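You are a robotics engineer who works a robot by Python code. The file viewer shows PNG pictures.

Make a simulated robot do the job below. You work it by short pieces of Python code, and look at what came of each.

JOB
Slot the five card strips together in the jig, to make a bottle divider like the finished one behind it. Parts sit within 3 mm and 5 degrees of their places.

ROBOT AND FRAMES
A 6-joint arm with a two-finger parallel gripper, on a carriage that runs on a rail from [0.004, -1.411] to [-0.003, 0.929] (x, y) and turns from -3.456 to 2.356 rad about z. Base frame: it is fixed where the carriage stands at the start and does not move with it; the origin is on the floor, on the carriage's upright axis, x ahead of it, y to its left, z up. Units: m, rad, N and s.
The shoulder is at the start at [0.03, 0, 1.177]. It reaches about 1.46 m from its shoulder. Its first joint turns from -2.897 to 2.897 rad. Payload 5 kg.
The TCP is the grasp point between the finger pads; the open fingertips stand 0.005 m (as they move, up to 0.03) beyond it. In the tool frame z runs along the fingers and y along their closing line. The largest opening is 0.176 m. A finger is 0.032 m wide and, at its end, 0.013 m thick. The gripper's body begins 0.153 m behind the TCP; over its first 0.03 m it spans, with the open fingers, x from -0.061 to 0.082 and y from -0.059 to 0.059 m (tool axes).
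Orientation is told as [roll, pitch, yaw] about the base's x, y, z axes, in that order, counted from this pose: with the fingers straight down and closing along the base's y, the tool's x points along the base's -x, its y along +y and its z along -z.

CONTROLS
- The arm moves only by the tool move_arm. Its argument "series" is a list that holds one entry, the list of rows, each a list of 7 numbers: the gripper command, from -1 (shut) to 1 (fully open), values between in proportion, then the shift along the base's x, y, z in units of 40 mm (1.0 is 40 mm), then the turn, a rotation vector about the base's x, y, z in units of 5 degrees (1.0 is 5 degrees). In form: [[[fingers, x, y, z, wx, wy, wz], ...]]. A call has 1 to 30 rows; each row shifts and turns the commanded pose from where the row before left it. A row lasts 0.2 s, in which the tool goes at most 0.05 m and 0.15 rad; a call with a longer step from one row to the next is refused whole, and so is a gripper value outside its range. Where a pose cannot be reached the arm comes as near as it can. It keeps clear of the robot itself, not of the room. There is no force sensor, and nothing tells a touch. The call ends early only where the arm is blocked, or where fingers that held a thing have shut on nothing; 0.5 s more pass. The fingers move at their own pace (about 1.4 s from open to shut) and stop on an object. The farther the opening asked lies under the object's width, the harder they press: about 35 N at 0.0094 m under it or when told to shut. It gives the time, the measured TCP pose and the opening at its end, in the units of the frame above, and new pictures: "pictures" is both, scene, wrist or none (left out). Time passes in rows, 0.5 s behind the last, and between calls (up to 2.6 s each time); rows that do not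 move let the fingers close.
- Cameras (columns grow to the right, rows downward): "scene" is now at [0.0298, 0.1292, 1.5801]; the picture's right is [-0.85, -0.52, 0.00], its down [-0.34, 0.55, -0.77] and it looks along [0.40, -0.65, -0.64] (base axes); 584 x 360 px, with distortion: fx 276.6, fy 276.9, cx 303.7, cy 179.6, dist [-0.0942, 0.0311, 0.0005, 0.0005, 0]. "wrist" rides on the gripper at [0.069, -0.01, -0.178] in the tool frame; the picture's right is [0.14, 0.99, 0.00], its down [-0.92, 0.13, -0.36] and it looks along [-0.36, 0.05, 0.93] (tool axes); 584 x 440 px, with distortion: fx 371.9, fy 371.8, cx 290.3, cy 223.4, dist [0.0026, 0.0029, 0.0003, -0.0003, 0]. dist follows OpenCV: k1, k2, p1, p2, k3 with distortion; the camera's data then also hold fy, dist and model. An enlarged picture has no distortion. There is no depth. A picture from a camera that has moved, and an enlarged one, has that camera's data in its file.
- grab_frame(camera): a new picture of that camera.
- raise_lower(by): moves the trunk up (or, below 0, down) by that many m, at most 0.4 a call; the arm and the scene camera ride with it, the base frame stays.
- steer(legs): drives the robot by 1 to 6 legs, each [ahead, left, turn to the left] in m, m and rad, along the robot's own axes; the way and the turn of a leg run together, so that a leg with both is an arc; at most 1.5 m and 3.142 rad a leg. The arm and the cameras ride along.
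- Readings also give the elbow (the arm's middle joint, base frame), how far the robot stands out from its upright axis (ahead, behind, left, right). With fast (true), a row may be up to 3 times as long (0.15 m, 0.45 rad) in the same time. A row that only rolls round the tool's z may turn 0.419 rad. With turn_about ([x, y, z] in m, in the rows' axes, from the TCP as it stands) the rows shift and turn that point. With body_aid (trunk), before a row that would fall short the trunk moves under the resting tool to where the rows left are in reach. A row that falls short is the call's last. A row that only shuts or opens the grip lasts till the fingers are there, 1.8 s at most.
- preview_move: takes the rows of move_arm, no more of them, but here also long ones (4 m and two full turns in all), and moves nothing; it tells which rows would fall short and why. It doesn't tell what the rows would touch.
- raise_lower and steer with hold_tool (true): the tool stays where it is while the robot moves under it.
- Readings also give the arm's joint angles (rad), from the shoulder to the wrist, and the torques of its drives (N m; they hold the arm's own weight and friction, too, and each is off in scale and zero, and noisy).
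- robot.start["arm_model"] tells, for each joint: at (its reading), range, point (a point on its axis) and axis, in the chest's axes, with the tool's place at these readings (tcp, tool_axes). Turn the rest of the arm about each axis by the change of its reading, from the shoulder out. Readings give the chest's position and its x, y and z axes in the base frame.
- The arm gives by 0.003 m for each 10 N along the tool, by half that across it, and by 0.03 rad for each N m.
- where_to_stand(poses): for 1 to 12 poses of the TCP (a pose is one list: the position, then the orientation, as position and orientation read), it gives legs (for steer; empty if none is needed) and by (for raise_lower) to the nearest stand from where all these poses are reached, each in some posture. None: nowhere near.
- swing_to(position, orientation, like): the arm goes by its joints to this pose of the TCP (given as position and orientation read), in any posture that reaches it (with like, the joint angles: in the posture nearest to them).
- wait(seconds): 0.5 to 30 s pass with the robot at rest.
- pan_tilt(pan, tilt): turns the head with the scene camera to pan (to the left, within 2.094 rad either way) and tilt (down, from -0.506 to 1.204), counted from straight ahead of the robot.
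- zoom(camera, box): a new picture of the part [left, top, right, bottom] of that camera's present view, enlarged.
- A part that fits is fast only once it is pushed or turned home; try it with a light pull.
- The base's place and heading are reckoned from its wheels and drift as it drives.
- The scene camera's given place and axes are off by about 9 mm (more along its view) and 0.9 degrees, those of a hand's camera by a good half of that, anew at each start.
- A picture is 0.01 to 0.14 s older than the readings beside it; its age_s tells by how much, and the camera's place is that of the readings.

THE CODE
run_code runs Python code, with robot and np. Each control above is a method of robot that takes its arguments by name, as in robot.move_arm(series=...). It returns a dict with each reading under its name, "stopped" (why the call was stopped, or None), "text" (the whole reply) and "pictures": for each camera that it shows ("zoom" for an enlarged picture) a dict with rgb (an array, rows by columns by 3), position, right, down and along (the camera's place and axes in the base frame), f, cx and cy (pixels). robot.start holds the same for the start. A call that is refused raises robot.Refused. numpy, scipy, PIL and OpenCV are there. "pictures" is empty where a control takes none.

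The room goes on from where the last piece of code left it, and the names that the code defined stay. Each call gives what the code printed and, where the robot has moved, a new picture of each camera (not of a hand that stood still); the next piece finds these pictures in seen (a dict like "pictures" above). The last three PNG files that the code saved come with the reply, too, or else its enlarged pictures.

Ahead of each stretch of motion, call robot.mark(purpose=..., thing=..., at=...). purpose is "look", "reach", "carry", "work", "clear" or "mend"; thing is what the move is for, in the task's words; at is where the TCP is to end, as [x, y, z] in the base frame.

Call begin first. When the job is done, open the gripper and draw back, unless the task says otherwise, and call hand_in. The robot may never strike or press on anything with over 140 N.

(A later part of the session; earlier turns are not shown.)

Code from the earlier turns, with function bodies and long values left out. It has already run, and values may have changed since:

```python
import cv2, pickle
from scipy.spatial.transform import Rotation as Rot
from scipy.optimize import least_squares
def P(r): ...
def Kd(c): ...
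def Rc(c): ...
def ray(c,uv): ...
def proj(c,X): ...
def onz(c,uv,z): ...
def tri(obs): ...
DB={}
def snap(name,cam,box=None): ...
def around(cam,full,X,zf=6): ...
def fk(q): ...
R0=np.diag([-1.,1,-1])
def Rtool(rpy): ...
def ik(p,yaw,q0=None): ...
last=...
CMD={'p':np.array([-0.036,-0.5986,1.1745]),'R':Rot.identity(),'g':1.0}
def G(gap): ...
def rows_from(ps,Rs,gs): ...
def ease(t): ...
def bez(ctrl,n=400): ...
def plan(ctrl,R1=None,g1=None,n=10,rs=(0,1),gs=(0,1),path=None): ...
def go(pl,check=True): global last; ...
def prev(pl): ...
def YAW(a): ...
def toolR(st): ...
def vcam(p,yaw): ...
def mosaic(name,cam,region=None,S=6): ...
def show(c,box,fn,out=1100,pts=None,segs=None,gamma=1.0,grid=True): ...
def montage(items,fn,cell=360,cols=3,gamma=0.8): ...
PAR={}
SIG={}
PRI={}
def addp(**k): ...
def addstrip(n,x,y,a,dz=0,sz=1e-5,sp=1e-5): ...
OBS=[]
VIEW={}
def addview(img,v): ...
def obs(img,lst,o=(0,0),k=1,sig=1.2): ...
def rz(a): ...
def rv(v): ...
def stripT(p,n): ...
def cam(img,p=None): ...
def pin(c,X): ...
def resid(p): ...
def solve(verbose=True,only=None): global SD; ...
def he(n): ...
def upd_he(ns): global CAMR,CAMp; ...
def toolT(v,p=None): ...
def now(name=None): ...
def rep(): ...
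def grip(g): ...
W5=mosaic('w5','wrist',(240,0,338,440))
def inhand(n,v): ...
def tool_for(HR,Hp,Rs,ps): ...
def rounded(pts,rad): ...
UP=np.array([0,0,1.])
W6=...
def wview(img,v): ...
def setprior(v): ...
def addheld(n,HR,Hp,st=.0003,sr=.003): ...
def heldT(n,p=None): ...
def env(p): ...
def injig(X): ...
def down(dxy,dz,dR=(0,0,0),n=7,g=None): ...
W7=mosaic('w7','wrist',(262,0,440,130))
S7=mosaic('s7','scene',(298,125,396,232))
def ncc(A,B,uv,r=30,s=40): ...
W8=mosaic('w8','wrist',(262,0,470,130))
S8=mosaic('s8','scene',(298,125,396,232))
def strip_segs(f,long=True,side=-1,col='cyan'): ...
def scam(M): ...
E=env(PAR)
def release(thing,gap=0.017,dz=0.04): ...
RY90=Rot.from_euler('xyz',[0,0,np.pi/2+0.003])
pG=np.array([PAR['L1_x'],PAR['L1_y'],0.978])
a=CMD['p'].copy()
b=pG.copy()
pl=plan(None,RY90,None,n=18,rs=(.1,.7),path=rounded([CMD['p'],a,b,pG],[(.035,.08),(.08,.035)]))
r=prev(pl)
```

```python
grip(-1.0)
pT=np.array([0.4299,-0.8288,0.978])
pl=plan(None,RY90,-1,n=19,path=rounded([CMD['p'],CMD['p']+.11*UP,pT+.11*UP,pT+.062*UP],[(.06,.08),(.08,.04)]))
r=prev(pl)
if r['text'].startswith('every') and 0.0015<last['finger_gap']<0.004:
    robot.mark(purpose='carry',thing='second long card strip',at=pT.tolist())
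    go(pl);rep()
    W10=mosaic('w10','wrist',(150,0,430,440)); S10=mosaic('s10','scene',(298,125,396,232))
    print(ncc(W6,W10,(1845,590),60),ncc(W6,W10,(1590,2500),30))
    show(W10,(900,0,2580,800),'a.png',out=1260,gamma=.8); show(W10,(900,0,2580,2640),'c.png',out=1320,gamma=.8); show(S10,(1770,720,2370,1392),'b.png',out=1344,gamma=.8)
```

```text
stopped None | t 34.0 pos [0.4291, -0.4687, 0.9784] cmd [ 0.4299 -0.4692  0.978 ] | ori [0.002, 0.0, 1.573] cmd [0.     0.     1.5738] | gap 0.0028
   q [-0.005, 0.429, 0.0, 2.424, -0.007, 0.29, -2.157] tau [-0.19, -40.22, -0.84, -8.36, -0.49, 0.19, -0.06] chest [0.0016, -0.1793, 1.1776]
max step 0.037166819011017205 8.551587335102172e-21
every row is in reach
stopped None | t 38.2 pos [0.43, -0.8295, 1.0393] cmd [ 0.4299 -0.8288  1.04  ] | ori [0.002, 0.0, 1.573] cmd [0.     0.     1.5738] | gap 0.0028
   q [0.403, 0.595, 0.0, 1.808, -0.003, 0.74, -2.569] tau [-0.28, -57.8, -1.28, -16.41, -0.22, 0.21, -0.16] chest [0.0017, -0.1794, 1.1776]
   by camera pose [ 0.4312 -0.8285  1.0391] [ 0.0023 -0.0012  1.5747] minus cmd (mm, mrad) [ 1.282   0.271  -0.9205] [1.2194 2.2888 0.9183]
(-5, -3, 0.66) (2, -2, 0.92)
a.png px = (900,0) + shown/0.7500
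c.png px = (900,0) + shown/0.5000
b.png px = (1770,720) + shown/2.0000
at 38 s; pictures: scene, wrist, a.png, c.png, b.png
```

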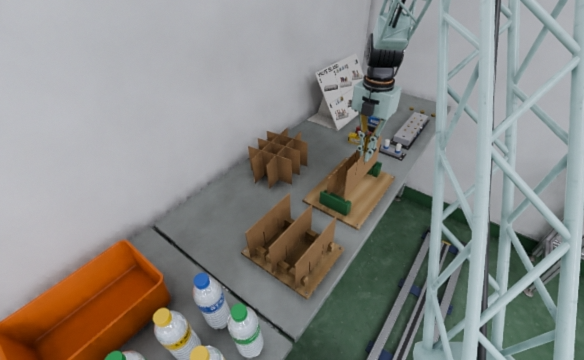

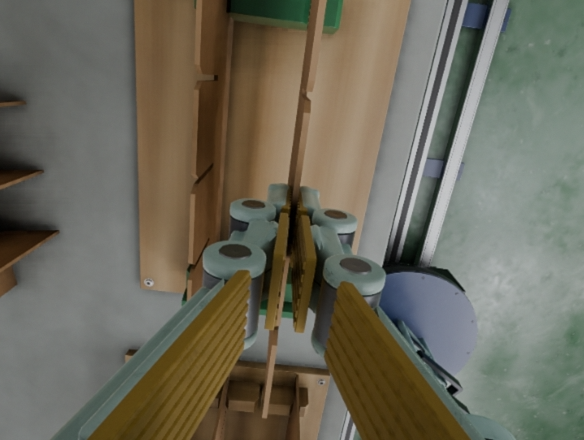

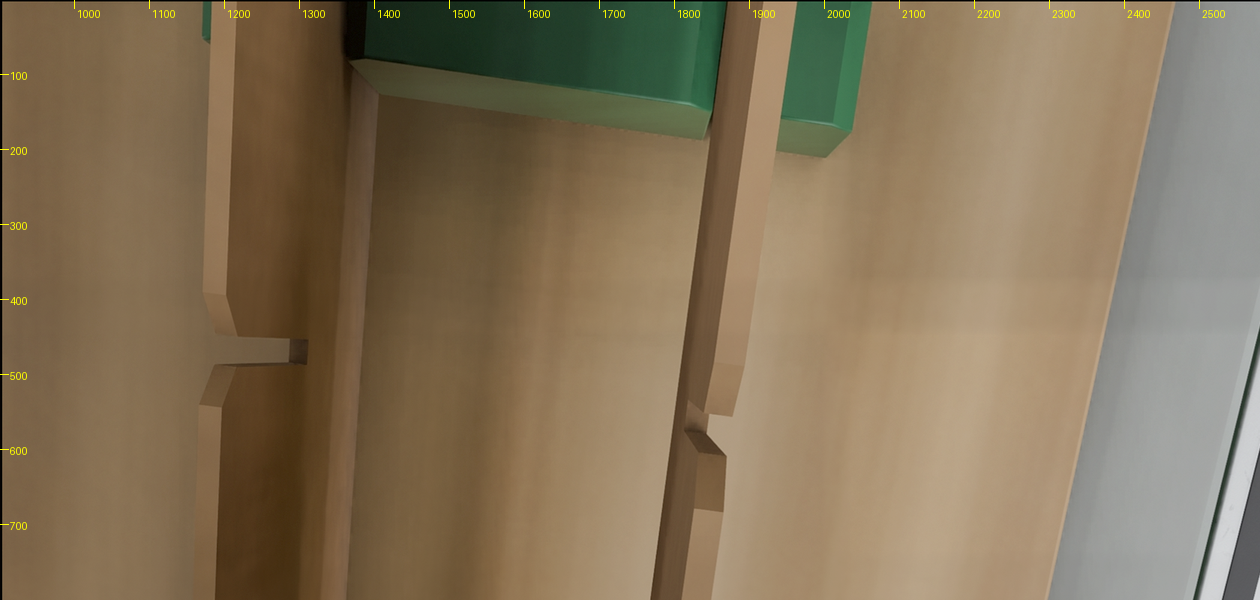

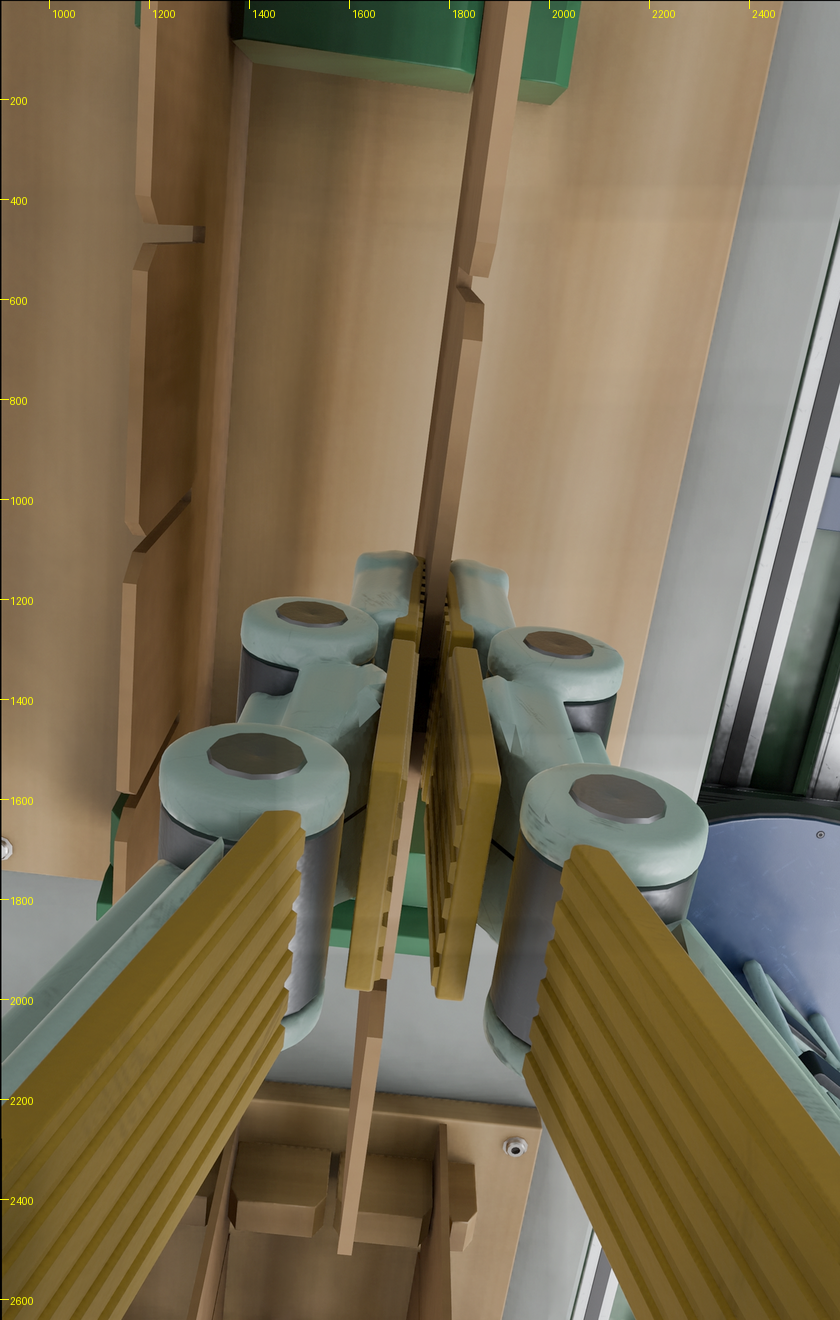

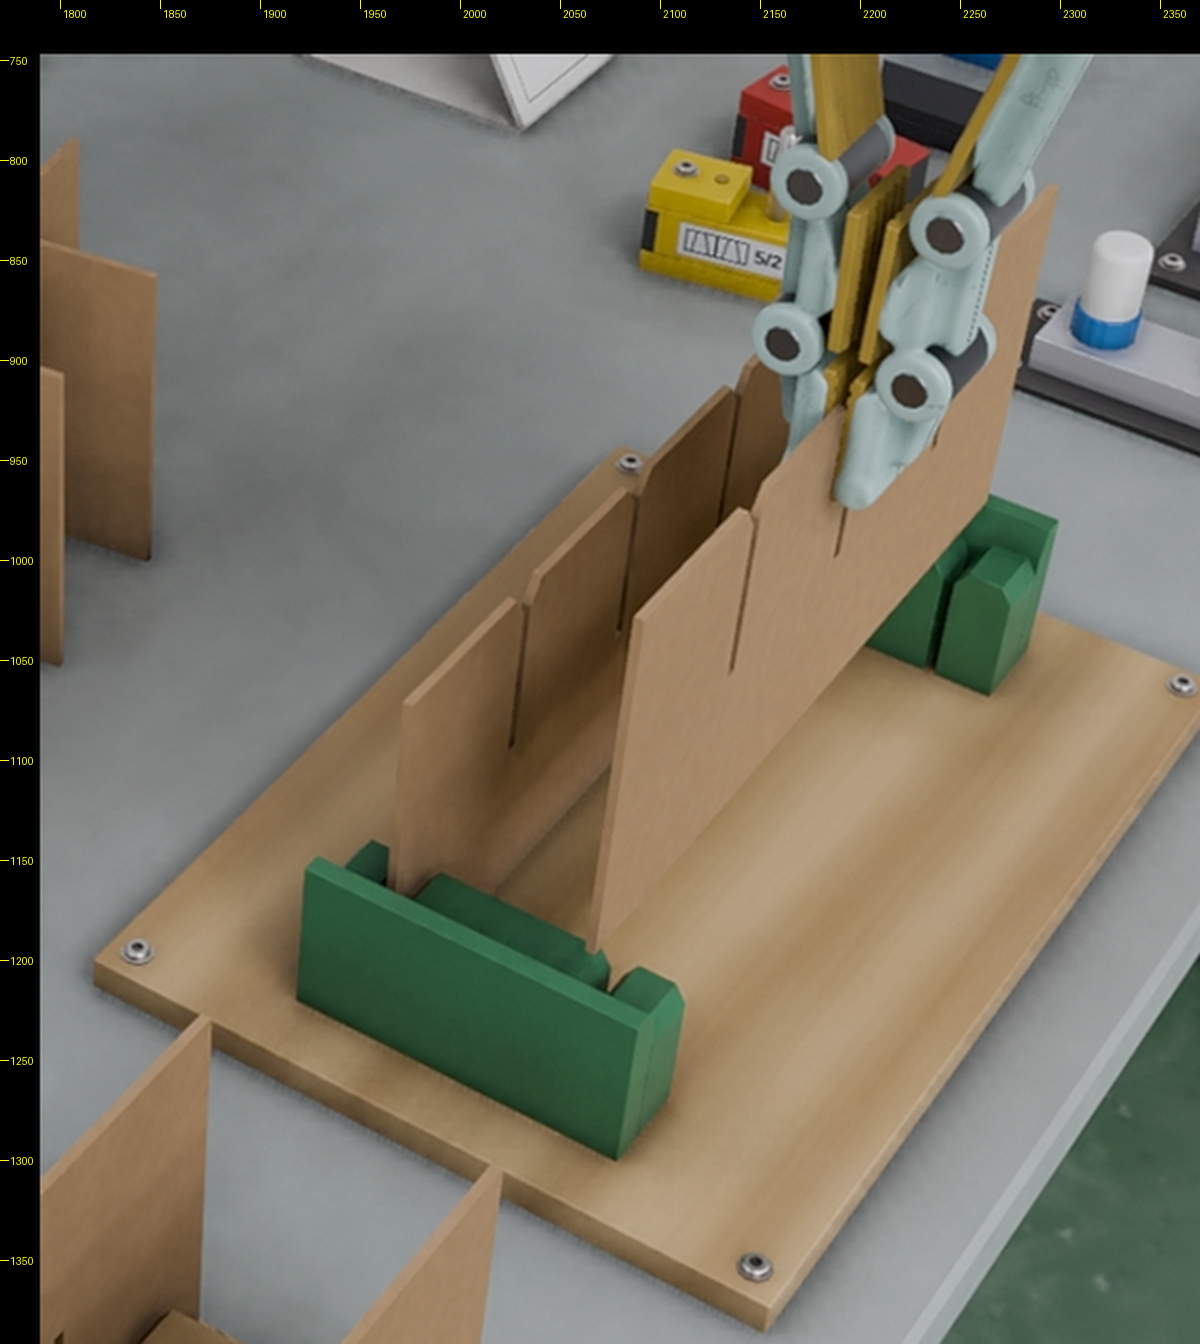

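```python
wview('W10','v10')
def sview(n):
    for k in('position','right','down','along'): DB[n][k]=DB['S6'][k]
    VIEW[n]='c6'
sview('S10')
addheld('L1',*heldT('L2'),st=.0004)
addstrip('L2j',.4956,-.8287,.002)
obs('W10',[('J(-xo,-yi,0)',826,157.5),('J(-xo,-yi,hb-cz)',852,131.5),('J(-xo+cx,-yi,hb)',833,122.5),('J(-xg+gw,-yi,0)',703.5,140.5),('J(-xg+gw+cx,-yi,hb)',690,103.5),('J(xg-gw,-yi,0)',378,94),('J(xg-gw-cx,-yi,hb)',364,58),
 ("S('L2j',t,-d-mw,H)",203,292),("S('L2j',-t,-d-mw,H)",226,295),("S('L2j',t,-d+mw,H)",199,404),("S('L2j',-t,-d+mw,H)",222,407),("S('L2j',-t,-d-sw,H-sd)",308,340),("S('L2j',-t,-d+sw,H-sd)",307,365),("S('L2j',-t,-d-sw,H-md)",238,336.5),("S('L2j',-t,-d+sw,H-md)",236,367),
 ("Hd('v10','L1',t,-d+mw,H)",694,508),("Hd('v10','L1',-t,-d+mw,H)",723.5,512),("Hd('v10','L1',-t,-d+sw,H-md)",726.5,456),("Hd('v10','L1',-t,-d-sw,H-md)",732.5,417),("Hd('v10','L1',t,-d-sw,H-sd)",688,399),("Hd('v10','L1',t,-d+sw,H-sd)",684.5,429.5)],(900,0),.75,1.5)
obs('W10',[('K(-kx,-ky,hs)',515.5,1150.5),("Hd('v10','L1',t,LL,H)",337.5,1253),("Hd('v10','L1',-t,LL,H)",351.5,1255),("S('L2j',t,mw,H)",123,582),("S('L2j',-t,mw,H)",137,584),("S('L2j',t,d-mw,H)",116,793),("S('L2j',-t,d-mw,H)",128.5,794.5),('J(xo,yo,hw)',96.5,918.5)],(900,0),.5,2)
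obs('S10',[('J(sx,-sy,hs)',630,461),("S('L2j',t,LL,H)",402.5,701),("S('L2j',t,d+mw,H)",509,597),("S('L2j',t,mw,H)",622,487.5),("S('L2j',t,-d+mw,H)",726,385),("Hd('v10','L1',t,LL,H)",634,615),("Hd('v10','L1',t,d+mw,H)",737.5,507),("Hd('v10','L1',-t,-LL,H)",1058.5,187),("Hd('v10','L1',t,LL,0)",585,949),("Hd('v10','L1',-t,LL,0)",594.5,954),("Hd('v10','L1',-t,-LL,0)",987,504)],(1770,720),2,1.0)
solve(only=lambda n:n[:2] in('L1','jx','jy','jz','ja') or n[:3] in ('v10','L2j'))
E=env(PAR)
for l in(-1,1):
    for h in (0,1): print(l,h,injig(E['Hd']('v10','L1',0,l*PAR['LL'],h*PAR['H']))*1e3, injig(E['S']('L2j',0,l*PAR['LL'],h*PAR['H']))*1e3)
R,o=toolT('v10');print(o,Rot.from_matrix(R@R0).as_euler('xyz'))
```

```text
W2 88 rms 0.61 [('J(-xo,-yw,0)', [2.6, 1.0])]
w1_jigA 3 rms 0.4 []
w1_jigB 8 rms 0.5 []
w1_rack 9 rms 0.44 []
S2 27 rms 0.5 []
s1_jig 3 rms 0.3 []
W3 27 rms 0.66 [("S('L2',t,-mw,H)", [2.7, 0.8])]
S3 9 rms 0.82 [("T('v3',-fpx,-fpy,fpz)", [2.8, -0.9])]
W4 15 rms 0.87 [("S('L2',-t,-mw,H)", [-2.5, 0.1])]
W5 5 rms 1.3 []
W6 20 rms 0.89 [('J(xo-cx,-yi,hb)', [3.4, -0.6])]
S6 16 rms 0.43 []
W10 29 rms 0.71 []
S10 11 rms 0.53 []
jx 462.69±0.32, jy -828.79±0.36, jz 859.99±0.41, ja 2.37±0.96, L1_x 429.85±0.37, L1_y -469.19±0.31, L1_a 2.64±1.47, L1_l -1.28±1.54, v10_t0 -0.63±0.34, v10_r0 -1.29±0.75, v10_t1 -0.27±0.35, v10_r1 0.03±0.82, v10_t2 0.09±0.30, v10_r2 -2.13±0.68, L1_ht0 -0.36±0.15, L1_hr0 2.77±1.64, L1_ht1 0.17±0.08, L1_hr1 -0.37±1.37, L1_ht2 13.33±0.29, L1_hr2 0.46±1.13, L2j_x 495.19±0.46, L2j_y -828.47±0.36, L2j_a 1.91±1.59, L2j_l -0.55±2.75
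-1 0 [ -32.2847 -130.1324   60.7256] [  32.4408 -130.1339    0.0001]
-1 1 [ -32.3394 -130.1689  180.4703] [  32.3747 -130.1339  119.7449]
1 0 [-32.0134 130.621   60.8052] [ 32.56   130.6196   0.0001]
1 1 [-32.068  130.5844 180.55  ] [ 32.4939 130.6196 119.7449]
[ 0.4307 -0.829   1.0391] [0.0023 0.0001 1.5726]
at 38 s; pictures: none, as the robot has not moved
```

```python
robot.mark(purpose='carry',thing='second long card strip',at=(CMD['p']+[-.0008,0,-.0626]).tolist())
go(down((-.0008,0),.0626,n=11));rep()
W11=mosaic('w11','wrist',(150,0,380,140)); S11=mosaic('s11','scene',(298,135,396,232))
show(W11,(900,0,2300,840),'a.png',out=1400,gamma=.8); show(scam(S11),(1770,800,2370,1392),'b.png',out=1200,gamma=.8,segs=strip_segs(lambda a,l,h:E['J'](-PAR['xg']+a,l,h)))
```

```text
stopped None | t 40.5 pos [0.4285, -0.8289, 0.9774] cmd [ 0.4291 -0.8288  0.9774] | ori [-0.002, -0.001, 1.574] cmd [0.     0.     1.5738] | gap 0.0028
   q [0.407, 0.661, 0.0, 1.843, 0.0, 0.637, -2.576] tau [0.24, -55.64, -1.07, -13.26, -0.58, 0.02, -0.12] chest [0.0016, -0.1791, 1.1777]
   by camera pose [ 0.4295 -0.8276  0.9789] [0.0003 0.0001 1.5732] minus cmd (mm, mrad) [0.4412 1.1549 1.472 ] [-0.0748  0.2927 -0.6032]
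a.png px = (900,0) + shown/1.0000
b.png px = (1770,800) + shown/2.0000
at 41 s; pictures: scene, wrist, a.png, b.png
```

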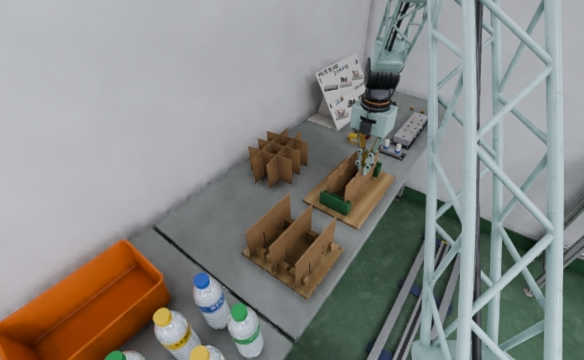

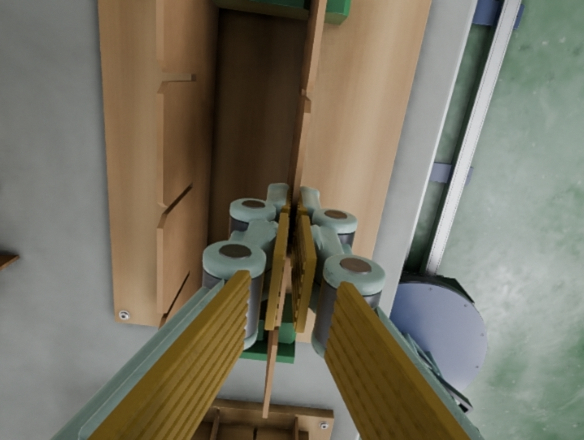

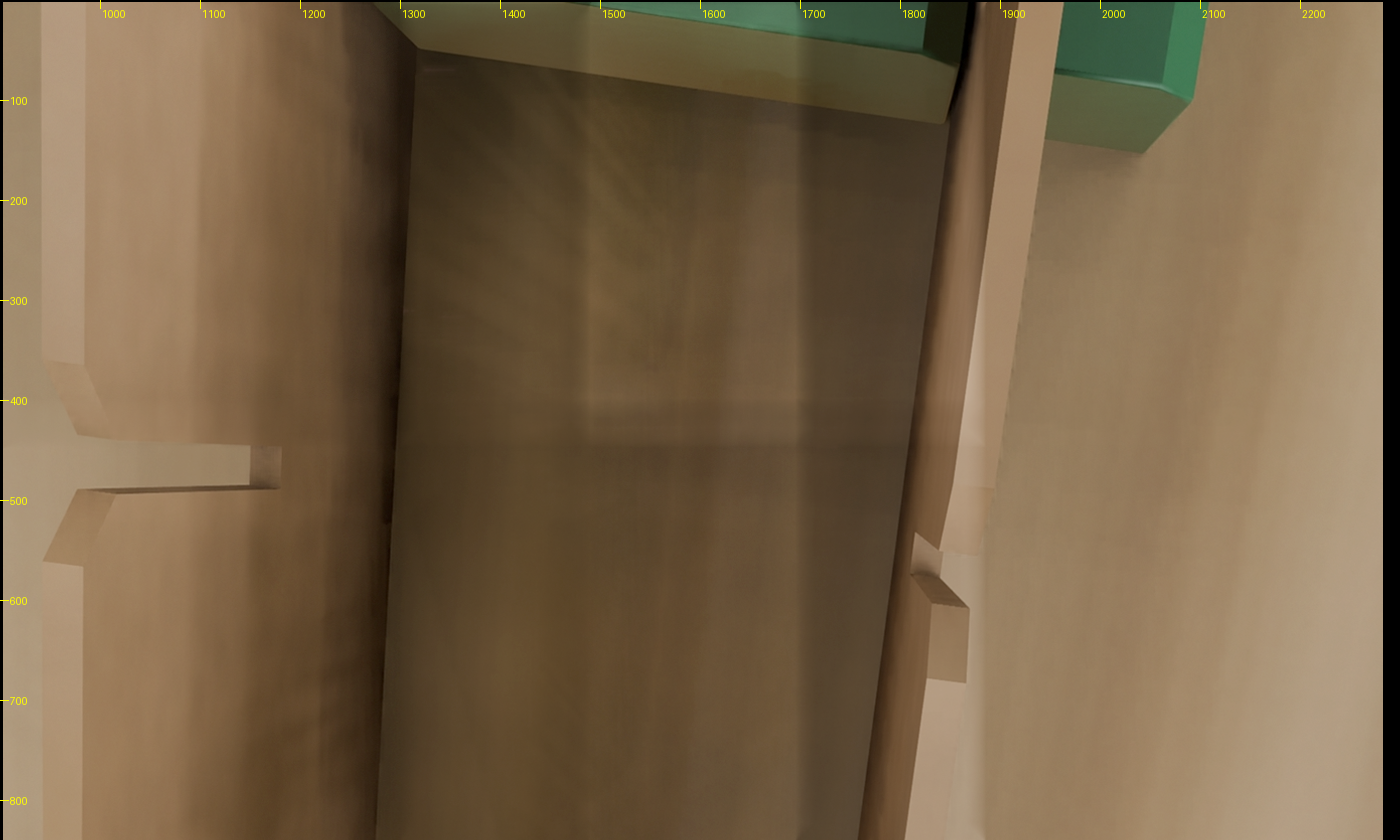

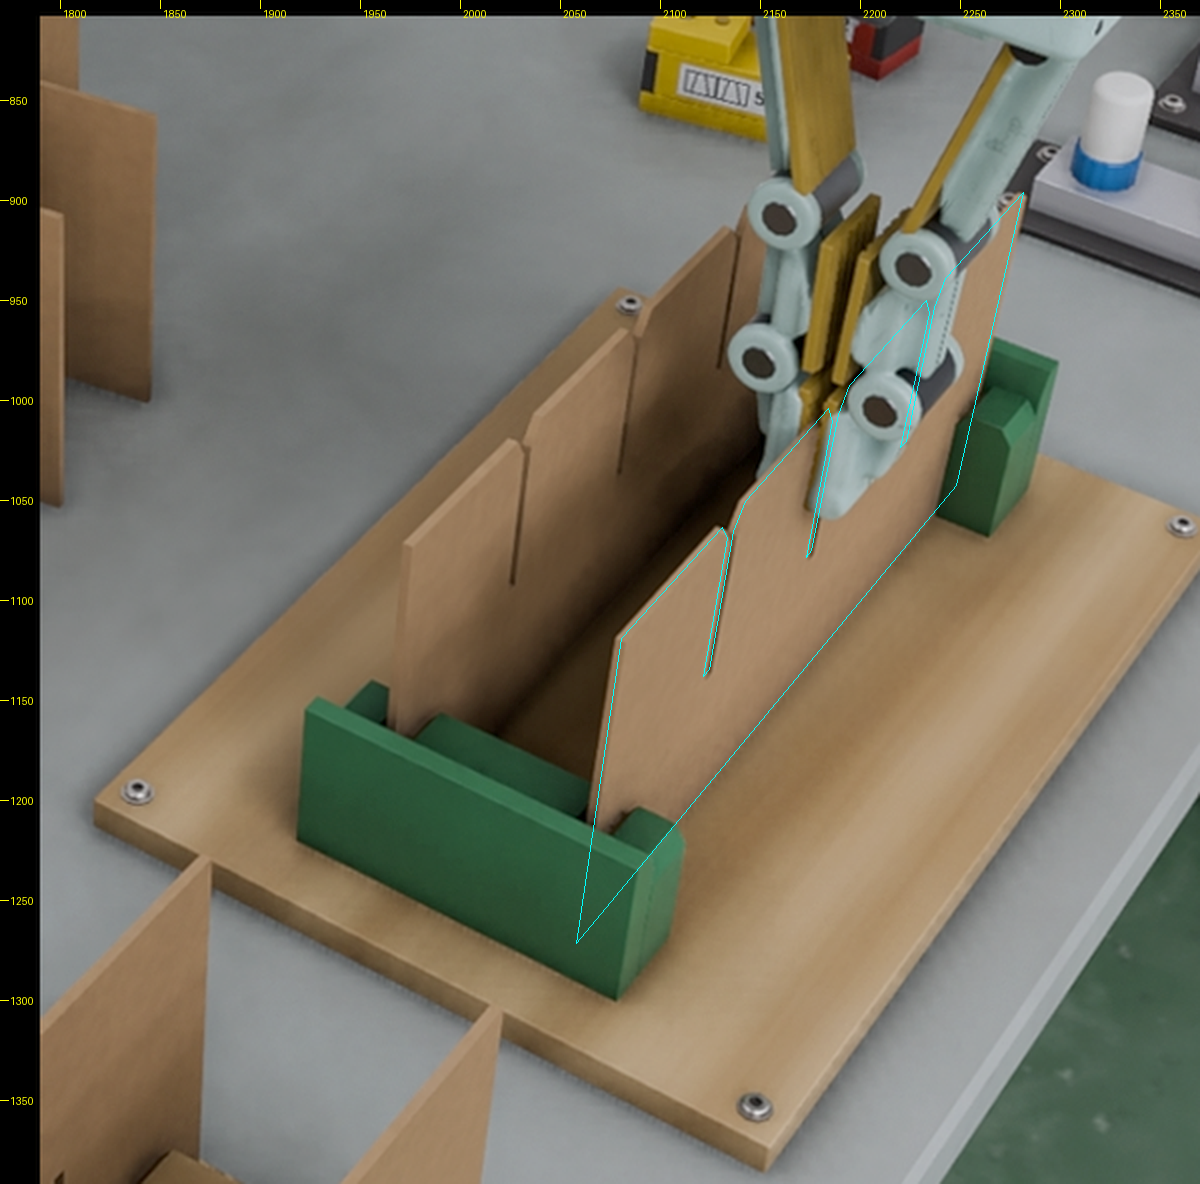

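```python
release('second long card strip')
def reach(n,thing,nrows=19,rs=(.1,.7)):
    pG=np.array([PAR[n+'_x'],PAR[n+'_y'],0.978]);print(pG)
    a=CMD['p'].copy();a[2]=1.055;b=pG.copy();b[2]=1.055
    pl=plan(None,RY90,None,n=nrows,rs=rs,path=rounded([CMD['p'],a,b,pG],[(min(.035,a[2]-CMD['p'][2]-.001),.08),(.08,.035)]))
    r=prev(pl)
    if r['text'].startswith('every') and not last['stopped']:
        robot.mark(purpose='reach',thing=thing,at=pG.tolist())
        go(pl);rep();return True
if reach('s3','first short card strip'):
    W12=mosaic('w12','wrist',(240,0,338,440)); S12=mosaic('s12','scene',(298,135,396,232))
    montage([(W12,(1930,120),120,'-end'),(W12,(1750,1300),250,'mid'),(W12,(1620,2230),120,'+end'),(W12,(1560,280),120,'screw')],'a.png',cell=560,cols=2)
    show(scam(S12),(1770,800,2370,1392),'b.png',out=1200,gamma=.8)
```

```text
stopped None | t 42.6 pos [0.4292, -0.8298, 1.0166] cmd [ 0.4291 -0.8288  1.0174] | ori [-0.002, -0.001, 1.574] cmd [0.     0.     1.5738] | gap 0.0168
   q [0.407, 0.618, 0.0, 1.824, -0.002, 0.7, -2.576] tau [-0.22, -57.42, -1.05, -15.73, -0.24, 0.18, -0.11] chest [0.0017, -0.1793, 1.1776]
[ 0.5558 -0.4689  0.978 ]
max step 0.03616839621824396 3.262121854985574e-36
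every row is in reach
stopped None | t 46.8 pos [0.5554, -0.4706, 0.9769] cmd [ 0.5558 -0.4689  0.978 ] | ori [0.0, -0.001, 1.574] cmd [0.     0.     1.5738] | gap 0.0168
   q [-0.122, 0.518, 0.0, 2.196, 0.0, 0.429, -2.047] tau [0.26, -49.71, -0.98, -10.79, -0.37, 0.22, -0.05] chest [0.0018, -0.1794, 1.1776]
   by camera pose [ 0.5563 -0.469   0.9762] [ 0.     -0.0009  1.5717] minus cmd (mm, mrad) [ 0.531  -0.0912 -1.7606] [ 0.9423  0.0273 -2.1159]
b.png px = (1770,800) + shown/2.0000
at 47 s; pictures: scene, wrist, a.png, b.png
```

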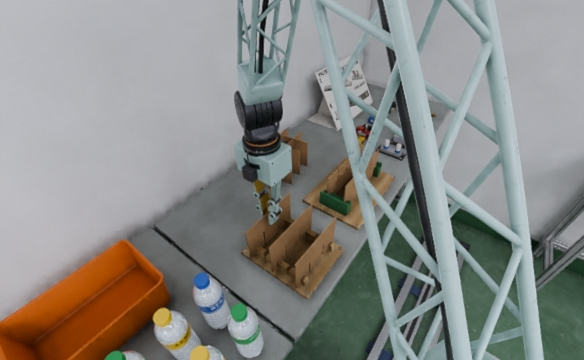

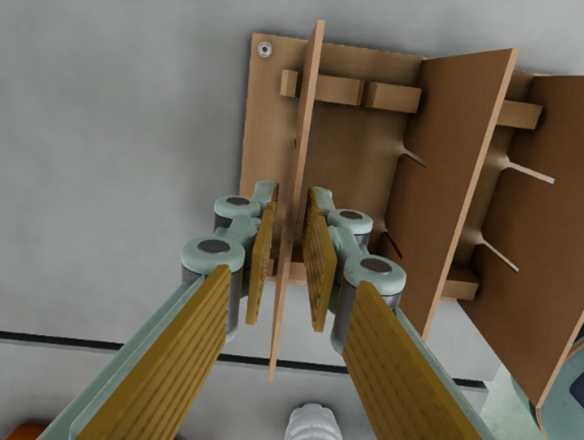

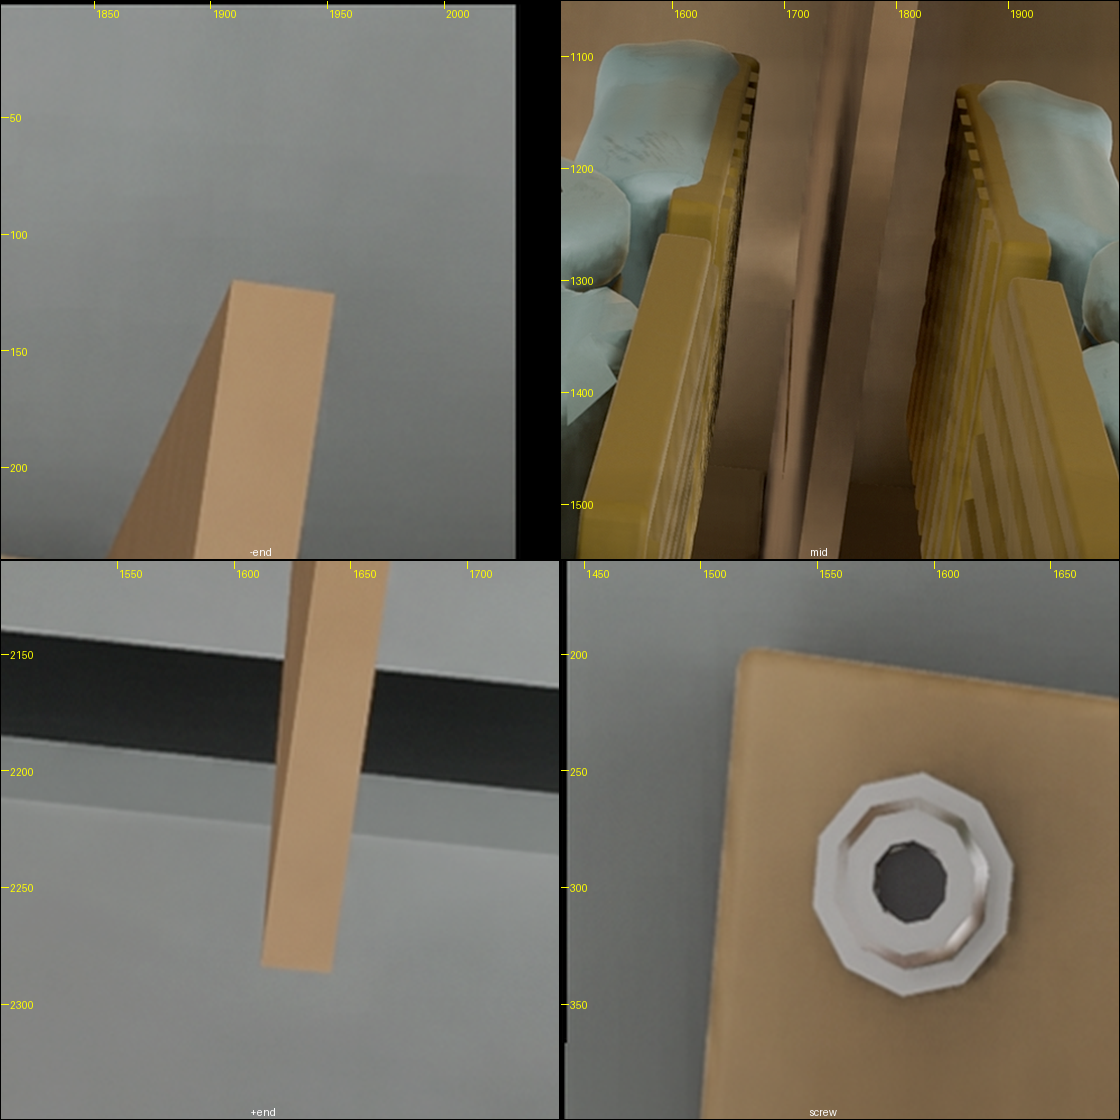

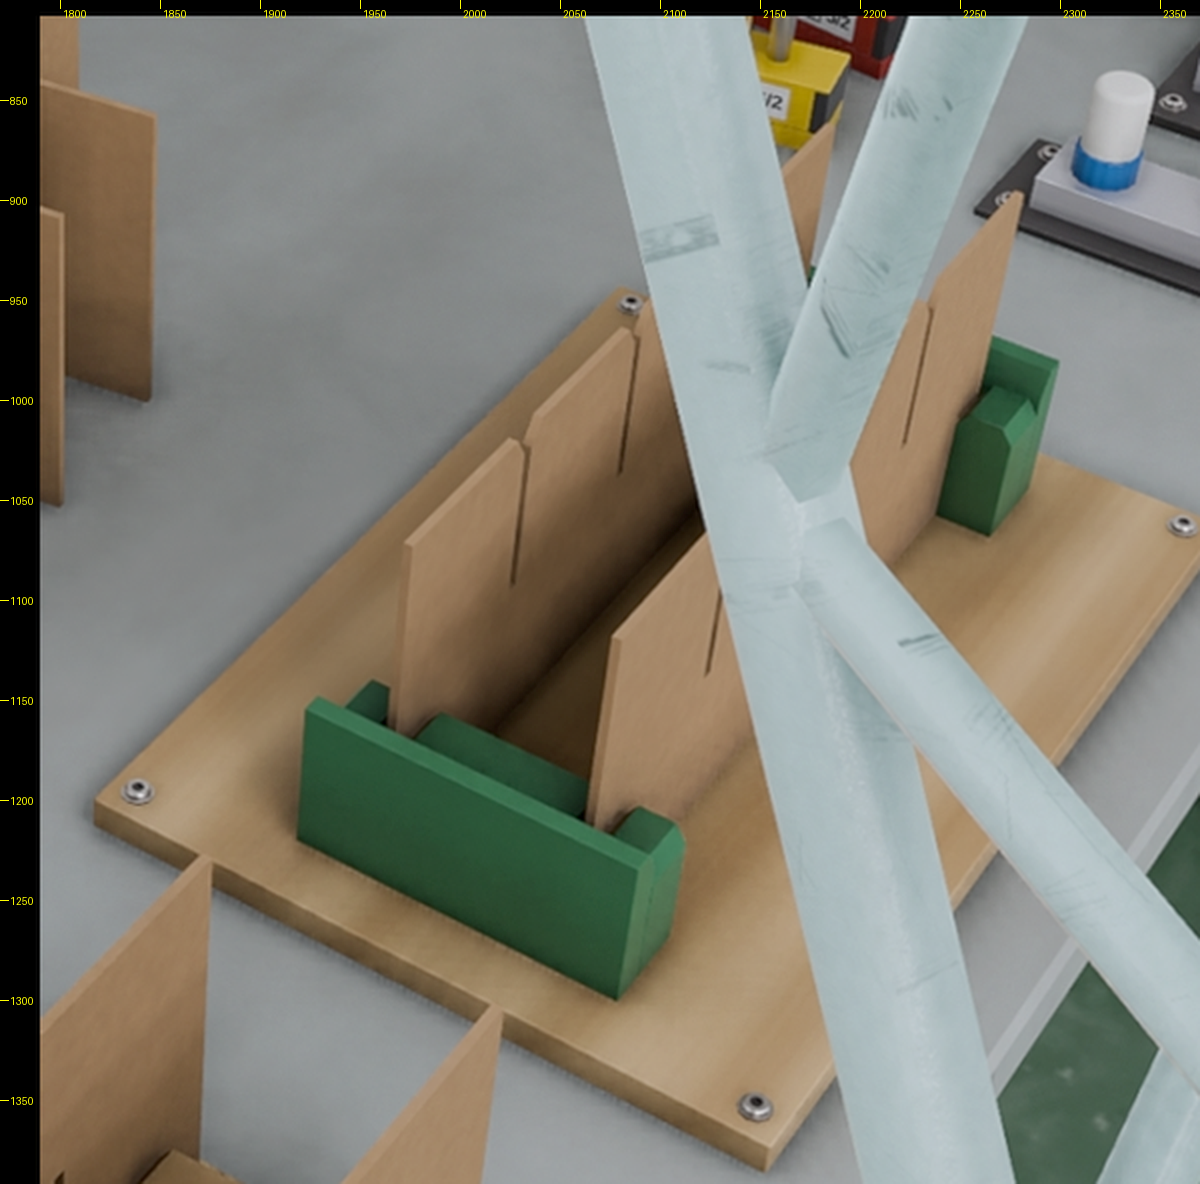

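```python
wview('W12','v12');k=560/240
obs('W12',[("S('s3',t,-LS,H)",232,279.5),("S('s3',-t,-LS,H)",334.5,294)],(1810,0),k,1.2)
obs('W12',[("S('s3',t,LS,H)",261,966-560),("S('s3',-t,LS,H)",332,973-560)],(1500,2110),k,1.2)
obs('W12',[("K(kx,-ky,hs)",910-560,882-560)],(1440,160),k,1.2)
sview('S12');addstrip('L1j',.4297,-.8287,.002)
obs('S12',[("S('L1j',t,LL,H)",611.5,634),("S('L1j',t,-LL,H)",1014.5,191),("S('L1j',-t,-LL,H)",1023.5,194)],(1770,800),2,1.0)
def solve_sub(names,imgs):
    sub=[o for o in OBS if o[0] in imgs];x0=np.array([PAR[n] for n in names]);sg=np.array([SIG[n] for n in names]);pr=np.array([PRI[n] for n in names])
    def rr(x):
        p=dict(PAR);p.update(zip(names,x));e=env(p);cs={i:cam(i,p) for i in imgs}
        return np.array([(pin(cs[i],eval(c,e))[0]-uv)/s for i,_,c,uv,s in sub])
    s=least_squares(lambda x:np.r_[rr(x).ravel(),(x-pr)/sg],x0,x_scale=np.minimum(sg,.002),method='lm');PAR.update(zip(names,s.x));r=rr(s.x)
    sd=np.sqrt(np.diag(np.linalg.inv(s.jac.T@s.jac)))
    print('rms',np.sqrt((r**2).mean()).round(2),[(o[:2],a.round(1).tolist()) for o,a in zip(sub,r) if np.abs(a).max()>2.5]);print(', '.join('%s %.2f±%.2f'%(n,PAR[n]*1e3,e*1e3) for n,e in zip(names,sd)))
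pre=lambda *a:[n for n in PAR if n.startswith(a) and SIG[n]>2e-5]
solve_sub(pre('v12_'),['W12'])
HR,Hp=inhand('s3','v12');print(HR,Hp)
grip(-1.0)
RY0=YAW(0.003)
def carry_short(n,slot,thing,Hp,nrows=25):
    E=env(PAR);pT=E['J'](Hp[0],slot*PAR['d']+.0002,Hp[2]);print('target',pT)
    a=CMD['p'].copy();a[2]=1.133;b=pT.copy();b[2]=1.133
    path=rounded([CMD['p'],a,b,pT+.127*UP],[(.06,.07),(.07,.026)])
    L=np.linalg.norm(np.diff(path,axis=0),axis=1).sum()
    pl=plan(None,RY0,-1,n=nrows,rs=(.145/L,.96),path=path)
    r=prev(pl)
    if r['text'].startswith('every') and 0.0015<last['finger_gap']<0.004:
        robot.mark(purpose='carry',thing=thing,at=pT.tolist())
        go(pl);rep();return True
if carry_short('s3',-1,'first short card strip',Hp):
    W13=mosaic('w13','wrist',(100,0,560,440)); S13=mosaic('s13','scene',(312,95,410,232))
    show(W13,(600,0,3360,2640),'a.png',out=1380,gamma=.8); show(S13,(1872,570,2460,1242),'b.png',out=1344,gamma=.8)
```

```text
rms 0.58 []
v12_t0 0.23±0.15, v12_r0 -0.54±0.75, v12_t1 -0.83±0.16, v12_r1 0.10±0.76, v12_t2 0.44±0.14, v12_r2 1.83±0.47
[[-0.0004 -1.     -0.0004]
 [-1.      0.0004  0.0014]
 [-0.0014  0.0004 -1.    ]] [-0.001   0.0006  0.117 ]
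stopped None | t 47.6 pos [0.556, -0.4701, 0.9767] cmd [ 0.5558 -0.4689  0.978 ] | ori [0.0, -0.001, 1.574] cmd [0.     0.     1.5738] | gap 0.0028
   q [-0.122, 0.517, 0.0, 2.196, 0.0, 0.429, -2.047] tau [0.0, -47.35, -1.08, -11.4, -0.45, 0.23, -0.06] chest [0.0017, -0.1793, 1.1776]
target [ 0.4619 -0.8946  0.977 ]
max step 0.03482944280714069 0.13260820168762286
every row is in reach
stopped None | t 53.1 pos [0.4622, -0.8952, 1.1032] cmd [ 0.4619 -0.8946  1.104 ] | ori [0.001, 0.001, -0.001] cmd [0.    0.    0.003] | gap 0.0028
   q [0.415, 0.627, 0.0, 1.574, 0.0, 0.942, -1.011] tau [-0.29, -62.03, -1.27, -19.17, -0.29, 0.24, -0.05] chest [0.0016, -0.1794, 1.1776]
   by camera pose [ 0.4611 -0.8954  1.103 ] [ 0.0017  0.002  -0.002 ] minus cmd (mm, mrad) [-0.7025 -0.8106 -1.0438] [ 1.6902  2.0228 -4.9971]
a.png px = (600,0) + shown/0.5000
b.png px = (1872,570) + shown/2.0000
at 53 s; pictures: scene, wrist, a.png, b.png
```

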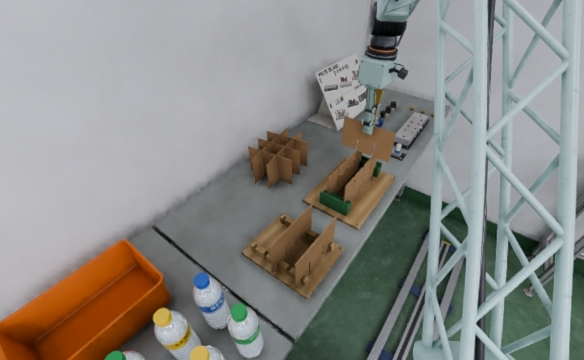

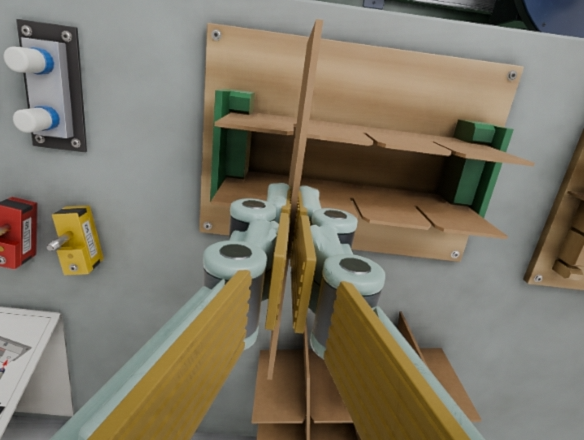

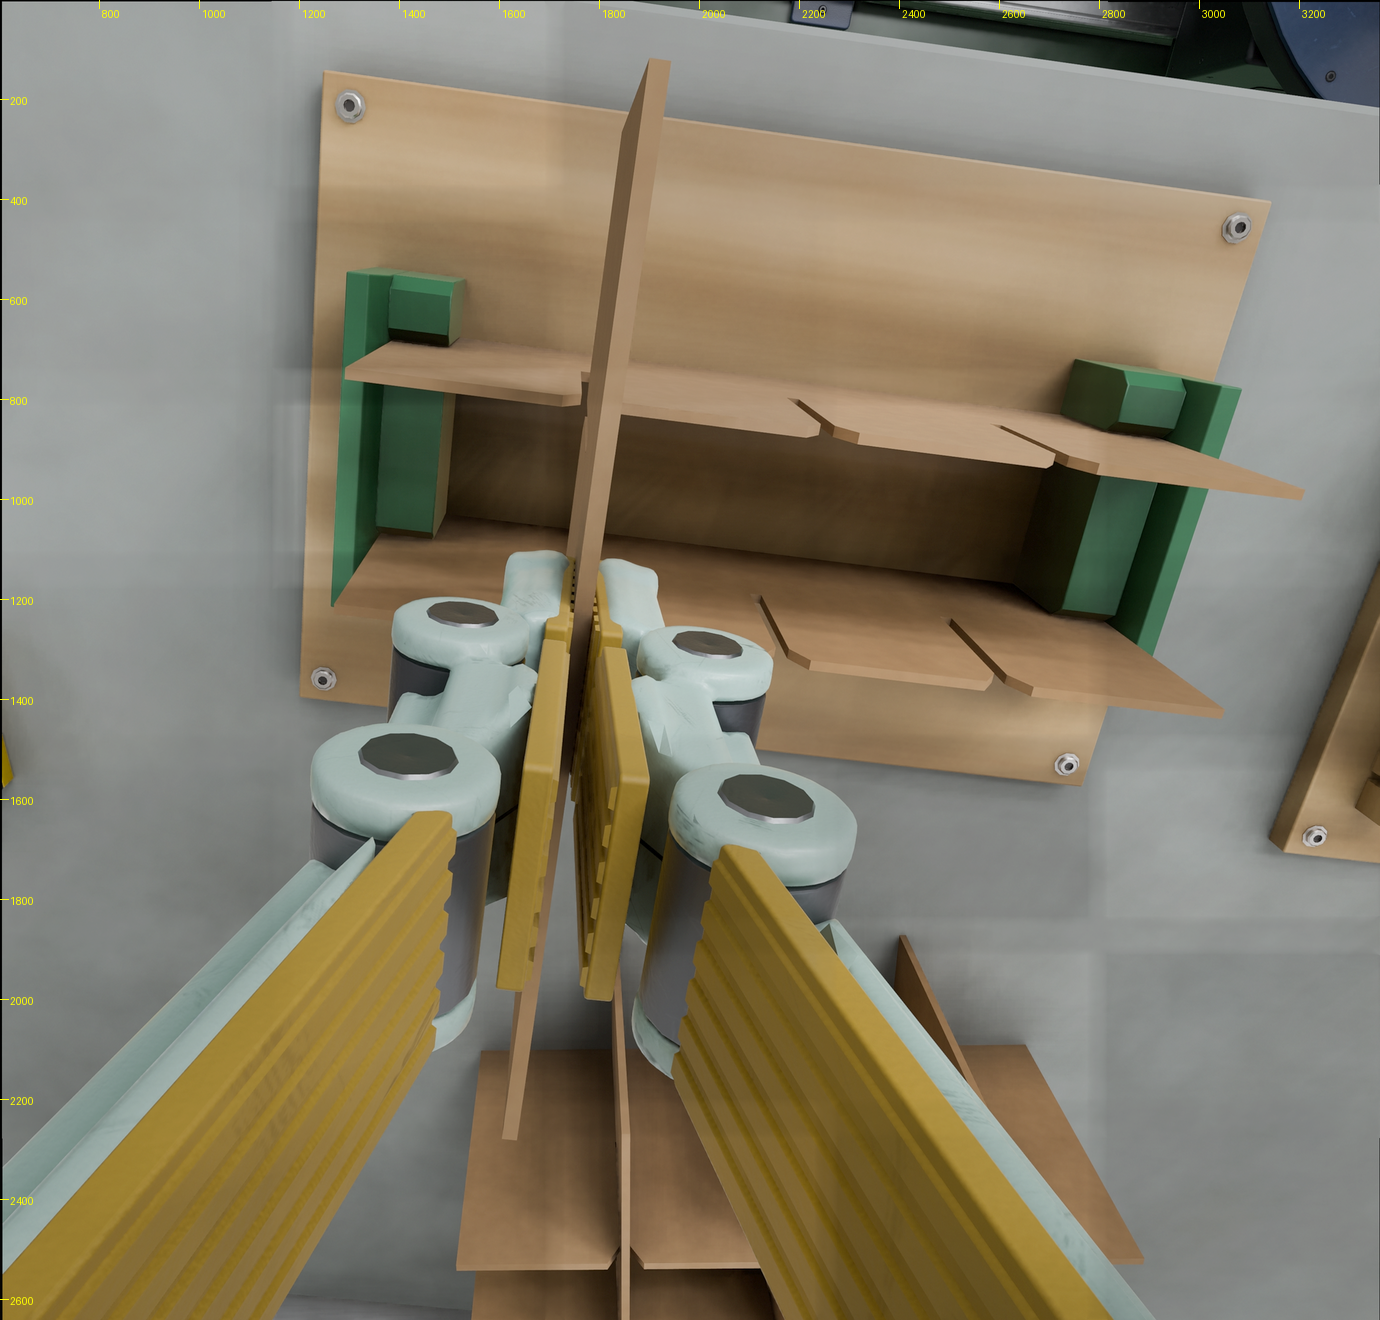

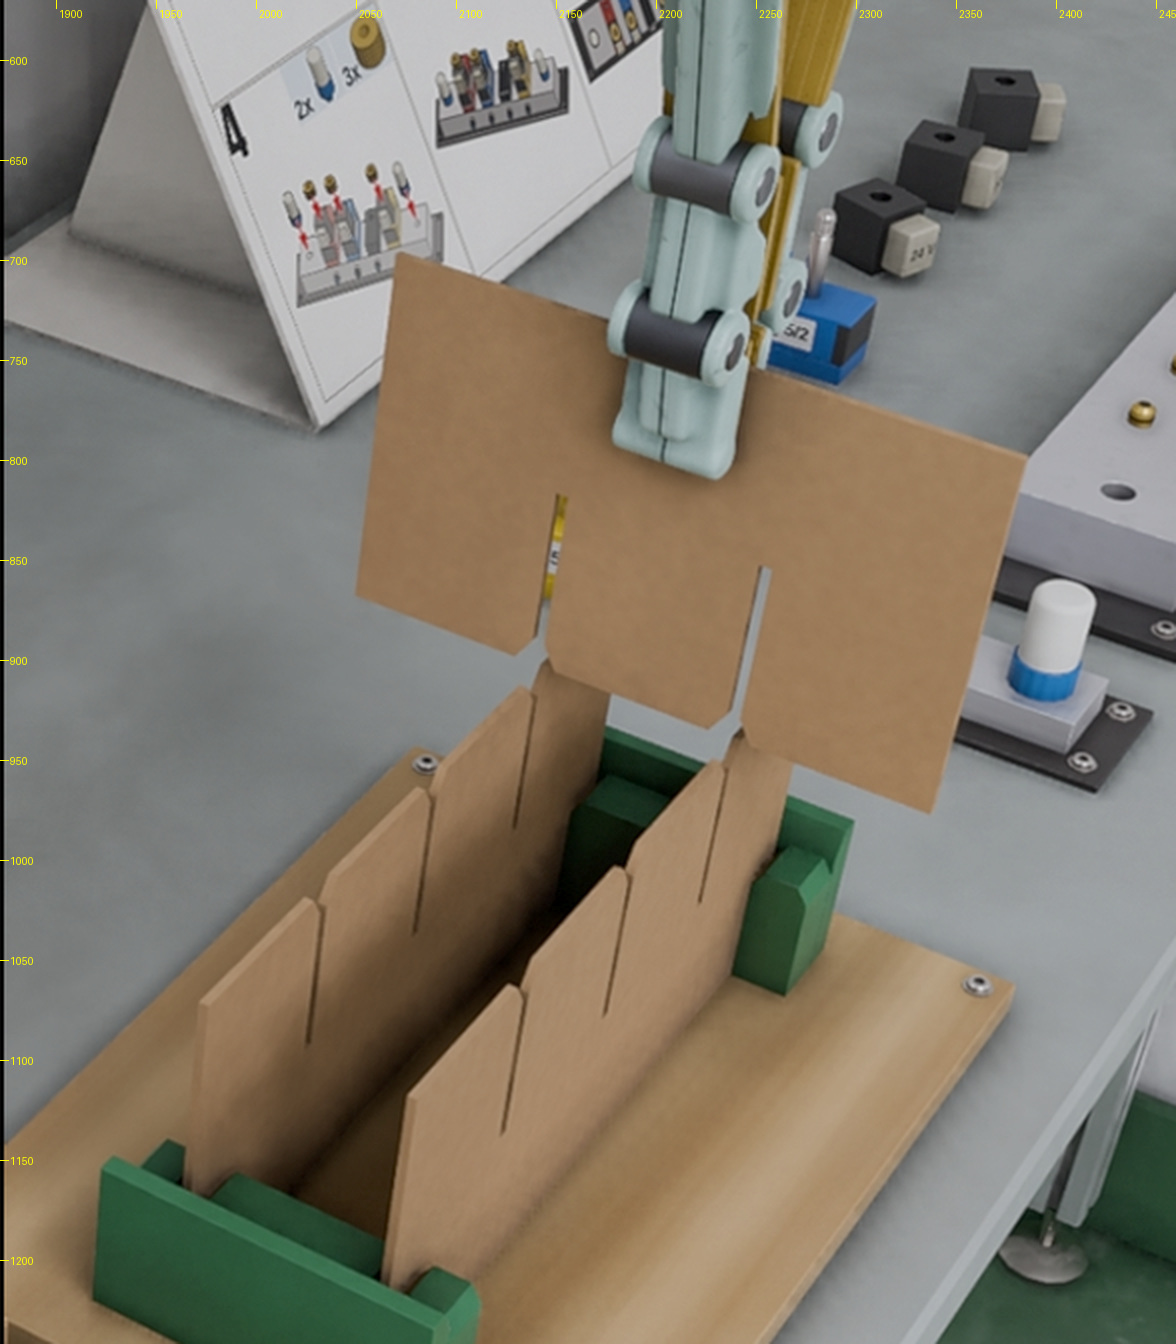

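```python
wview('W13','v13');sview('S13');addheld('s3',HR,Hp,st=.0005,sr=.004)
obs('W13',[('J(-sx,-sy,hs)',349,105),('J(-sx,sy,hs)',1240.5,227.5),('J(sx,-sy,hs)',322.5,681),('J(sx,sy,hs)',1069,766),('K(kx,-ky,hs)',1318,838.5),('J(-xo,-yo,hw)',347,271.5),('J(-xo,yo,hw)',1242,389),('J(-xo,yi,0)',1075,359),
 ("S('L1j',t,-LL,H)",344.5,379),("S('L1j',t,LL,H)",1301.5,499.5),("S('L1j',-t,LL,H)",1306,490),("S('L1j',t,-d-mw,H)",562,406.5),("S('L1j',t,-mw,H)",805,437.5),("S('L1j',t,d-mw,H)",1046,468),("S('L1j',-t,mw,H)",859,433.5),("S('L1j',-t,d+mw,H)",1099.5,464.5),
 ("S('L2j',t,LL,H)",1220,717.5),("S('L2j',-t,LL,H)",1223.5,708.5),("S('L2j',t,d-mw,H)",984,690),("S('L2j',-t,d+mw,H)",1033.5,686.5),("S('L2j',-t,mw,H)",811,660),
 ("Hd('v13','s3',t,-LS,H)",649.5,58),("Hd('v13','s3',-t,-LS,H)",671,61),("Hd('v13','s3',t,-LS,0)",622,132),("Hd('v13','s3',t,LS,H)",502,1138.5),("Hd('v13','s3',-t,LS,H)",517,1140.5)],(600,0),.5,2)
obs('S13',[("Hd('v13','s3',t,LS,H)",399,251.5),("Hd('v13','s3',t,-LS,H)",1028.5,456),("Hd('v13','s3',-t,LS,0)",355.5,595.5),("Hd('v13','s3',-t,-LS,0)",930.5,814),("Hd('v13','s3',-t,d/2+mw,0)",514.5,656),("Hd('v13','s3',-t,-d/2+mw,0)",707,729),
 ("S('L1j',t,LL,H)",407.5,1093.5),("S('L1j',t,d+mw,H)",510,983),("S('L1j',t,mw,H)",616,865),("S('L1j',t,-d+mw,H)",713,758),("S('L2j',t,LL,H)",199,1000.5),("S('L2j',t,d+mw,H)",305,897),("S('L2j',t,-d+mw,H)",521.5,685),('J(-sx,-sy,hs)',978.5,982),('J(sx,-sy,hs)',426,761.5)],(1872,570),2,1.0)
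solve(only=lambda n:n[:2] in('jx','jy','jz','ja','sw') or n[:3] in ('v13','L2j','L1j') or n.startswith('s3_h'))
def align(v,n,slot):
    E=env(PAR);p=PAR;out=[]
    for L,s in(('L1j',-1),('L2j',1)):
        m=E['S'](L,0,slot*p['d'],p['H']);b=E['S'](L,0,slot*p['d'],0)
        h0=E['Hd'](v,n,0,s*p['d']/2,0);h1=E['Hd'](v,n,0,s*p['d']/2,p['H'])
        print(L,'mouth',injig(m)*1e3,'foot',injig(b)*1e3,'| held bottom',injig(h0)*1e3,'top',injig(h1)*1e3);out.append(m-h0)
    print('shift needed',np.mean(out,0)*1e3)
    R,o=toolT(v);print('tool',o,Rot.from_matrix(R@R0).as_euler('xyz'))
align('v13','s3',-1)
```

```text
W2 88 rms 0.61 [('J(-xo,-yw,0)', [2.7, 1.0])]
w1_jigA 3 rms 0.38 []
w1_jigB 8 rms 0.5 []
w1_rack 9 rms 0.43 []
S2 27 rms 0.51 []
s1_jig 3 rms 0.29 []
W3 27 rms 0.67 [("S('L2',t,-mw,H)", [2.7, 0.8])]
S3 9 rms 0.84 [("T('v3',-fpx,-fpy,fpz)", [2.8, -0.8])]
W4 15 rms 0.87 []
W5 5 rms 1.32 []
W6 20 rms 0.9 [('J(xo-cx,-yi,hb)', [3.3, -0.6])]
S6 16 rms 0.45 []
W10 29 rms 0.73 []
S10 11 rms 0.5 []
W12 5 rms 0.34 []
S12 3 rms 0.28 []
W13 26 rms 0.47 []
S13 15 rms 0.38 []
jx 462.68±0.28, jy -828.94±0.30, jz 860.04±0.34, ja 2.72±0.85, sw 1.93±0.03, L2j_x 495.20±0.41, L2j_y -828.72±0.29, L2j_a 2.16±1.28, L2j_l -0.78±2.68, L1j_x 429.49±3.47, L1j_y -828.90±0.30, L1j_a 2.70±1.33, L1j_l 2.35±28.93, v13_t0 0.40±0.33, v13_r0 -0.19±0.75, v13_t1 0.52±0.35, v13_r1 -0.50±0.75, v13_t2 -0.15±0.28, v13_r2 0.23±0.63, s3_ht0 -0.84±0.16, s3_hr0 -3.89±1.90, s3_ht1 0.13±0.10, s3_hr1 0.44±1.59, s3_ht2 12.40±0.29, s3_hr2 0.06±1.16
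L1j mouth [-32.9119 -65.8512 119.7505] foot [-33.1927 -65.8512   0.0003] | held bottom [-33.6021 -65.0811 125.4611] top [-33.37   -65.7282 245.2097]
L2j mouth [ 32.3871 -65.8455 119.7502] foot [ 32.4805 -65.8455  -0.0003] | held bottom [ 32.3776 -65.3808 125.3316] top [ 32.6098 -66.028  245.0802]
shift needed [ 0.3515 -0.6164 -5.6461]
tool [ 0.4616 -0.8949  1.1028] [ 0.0015  0.0015 -0.0018]
at 53 s; pictures: none, as the robot has not moved
```

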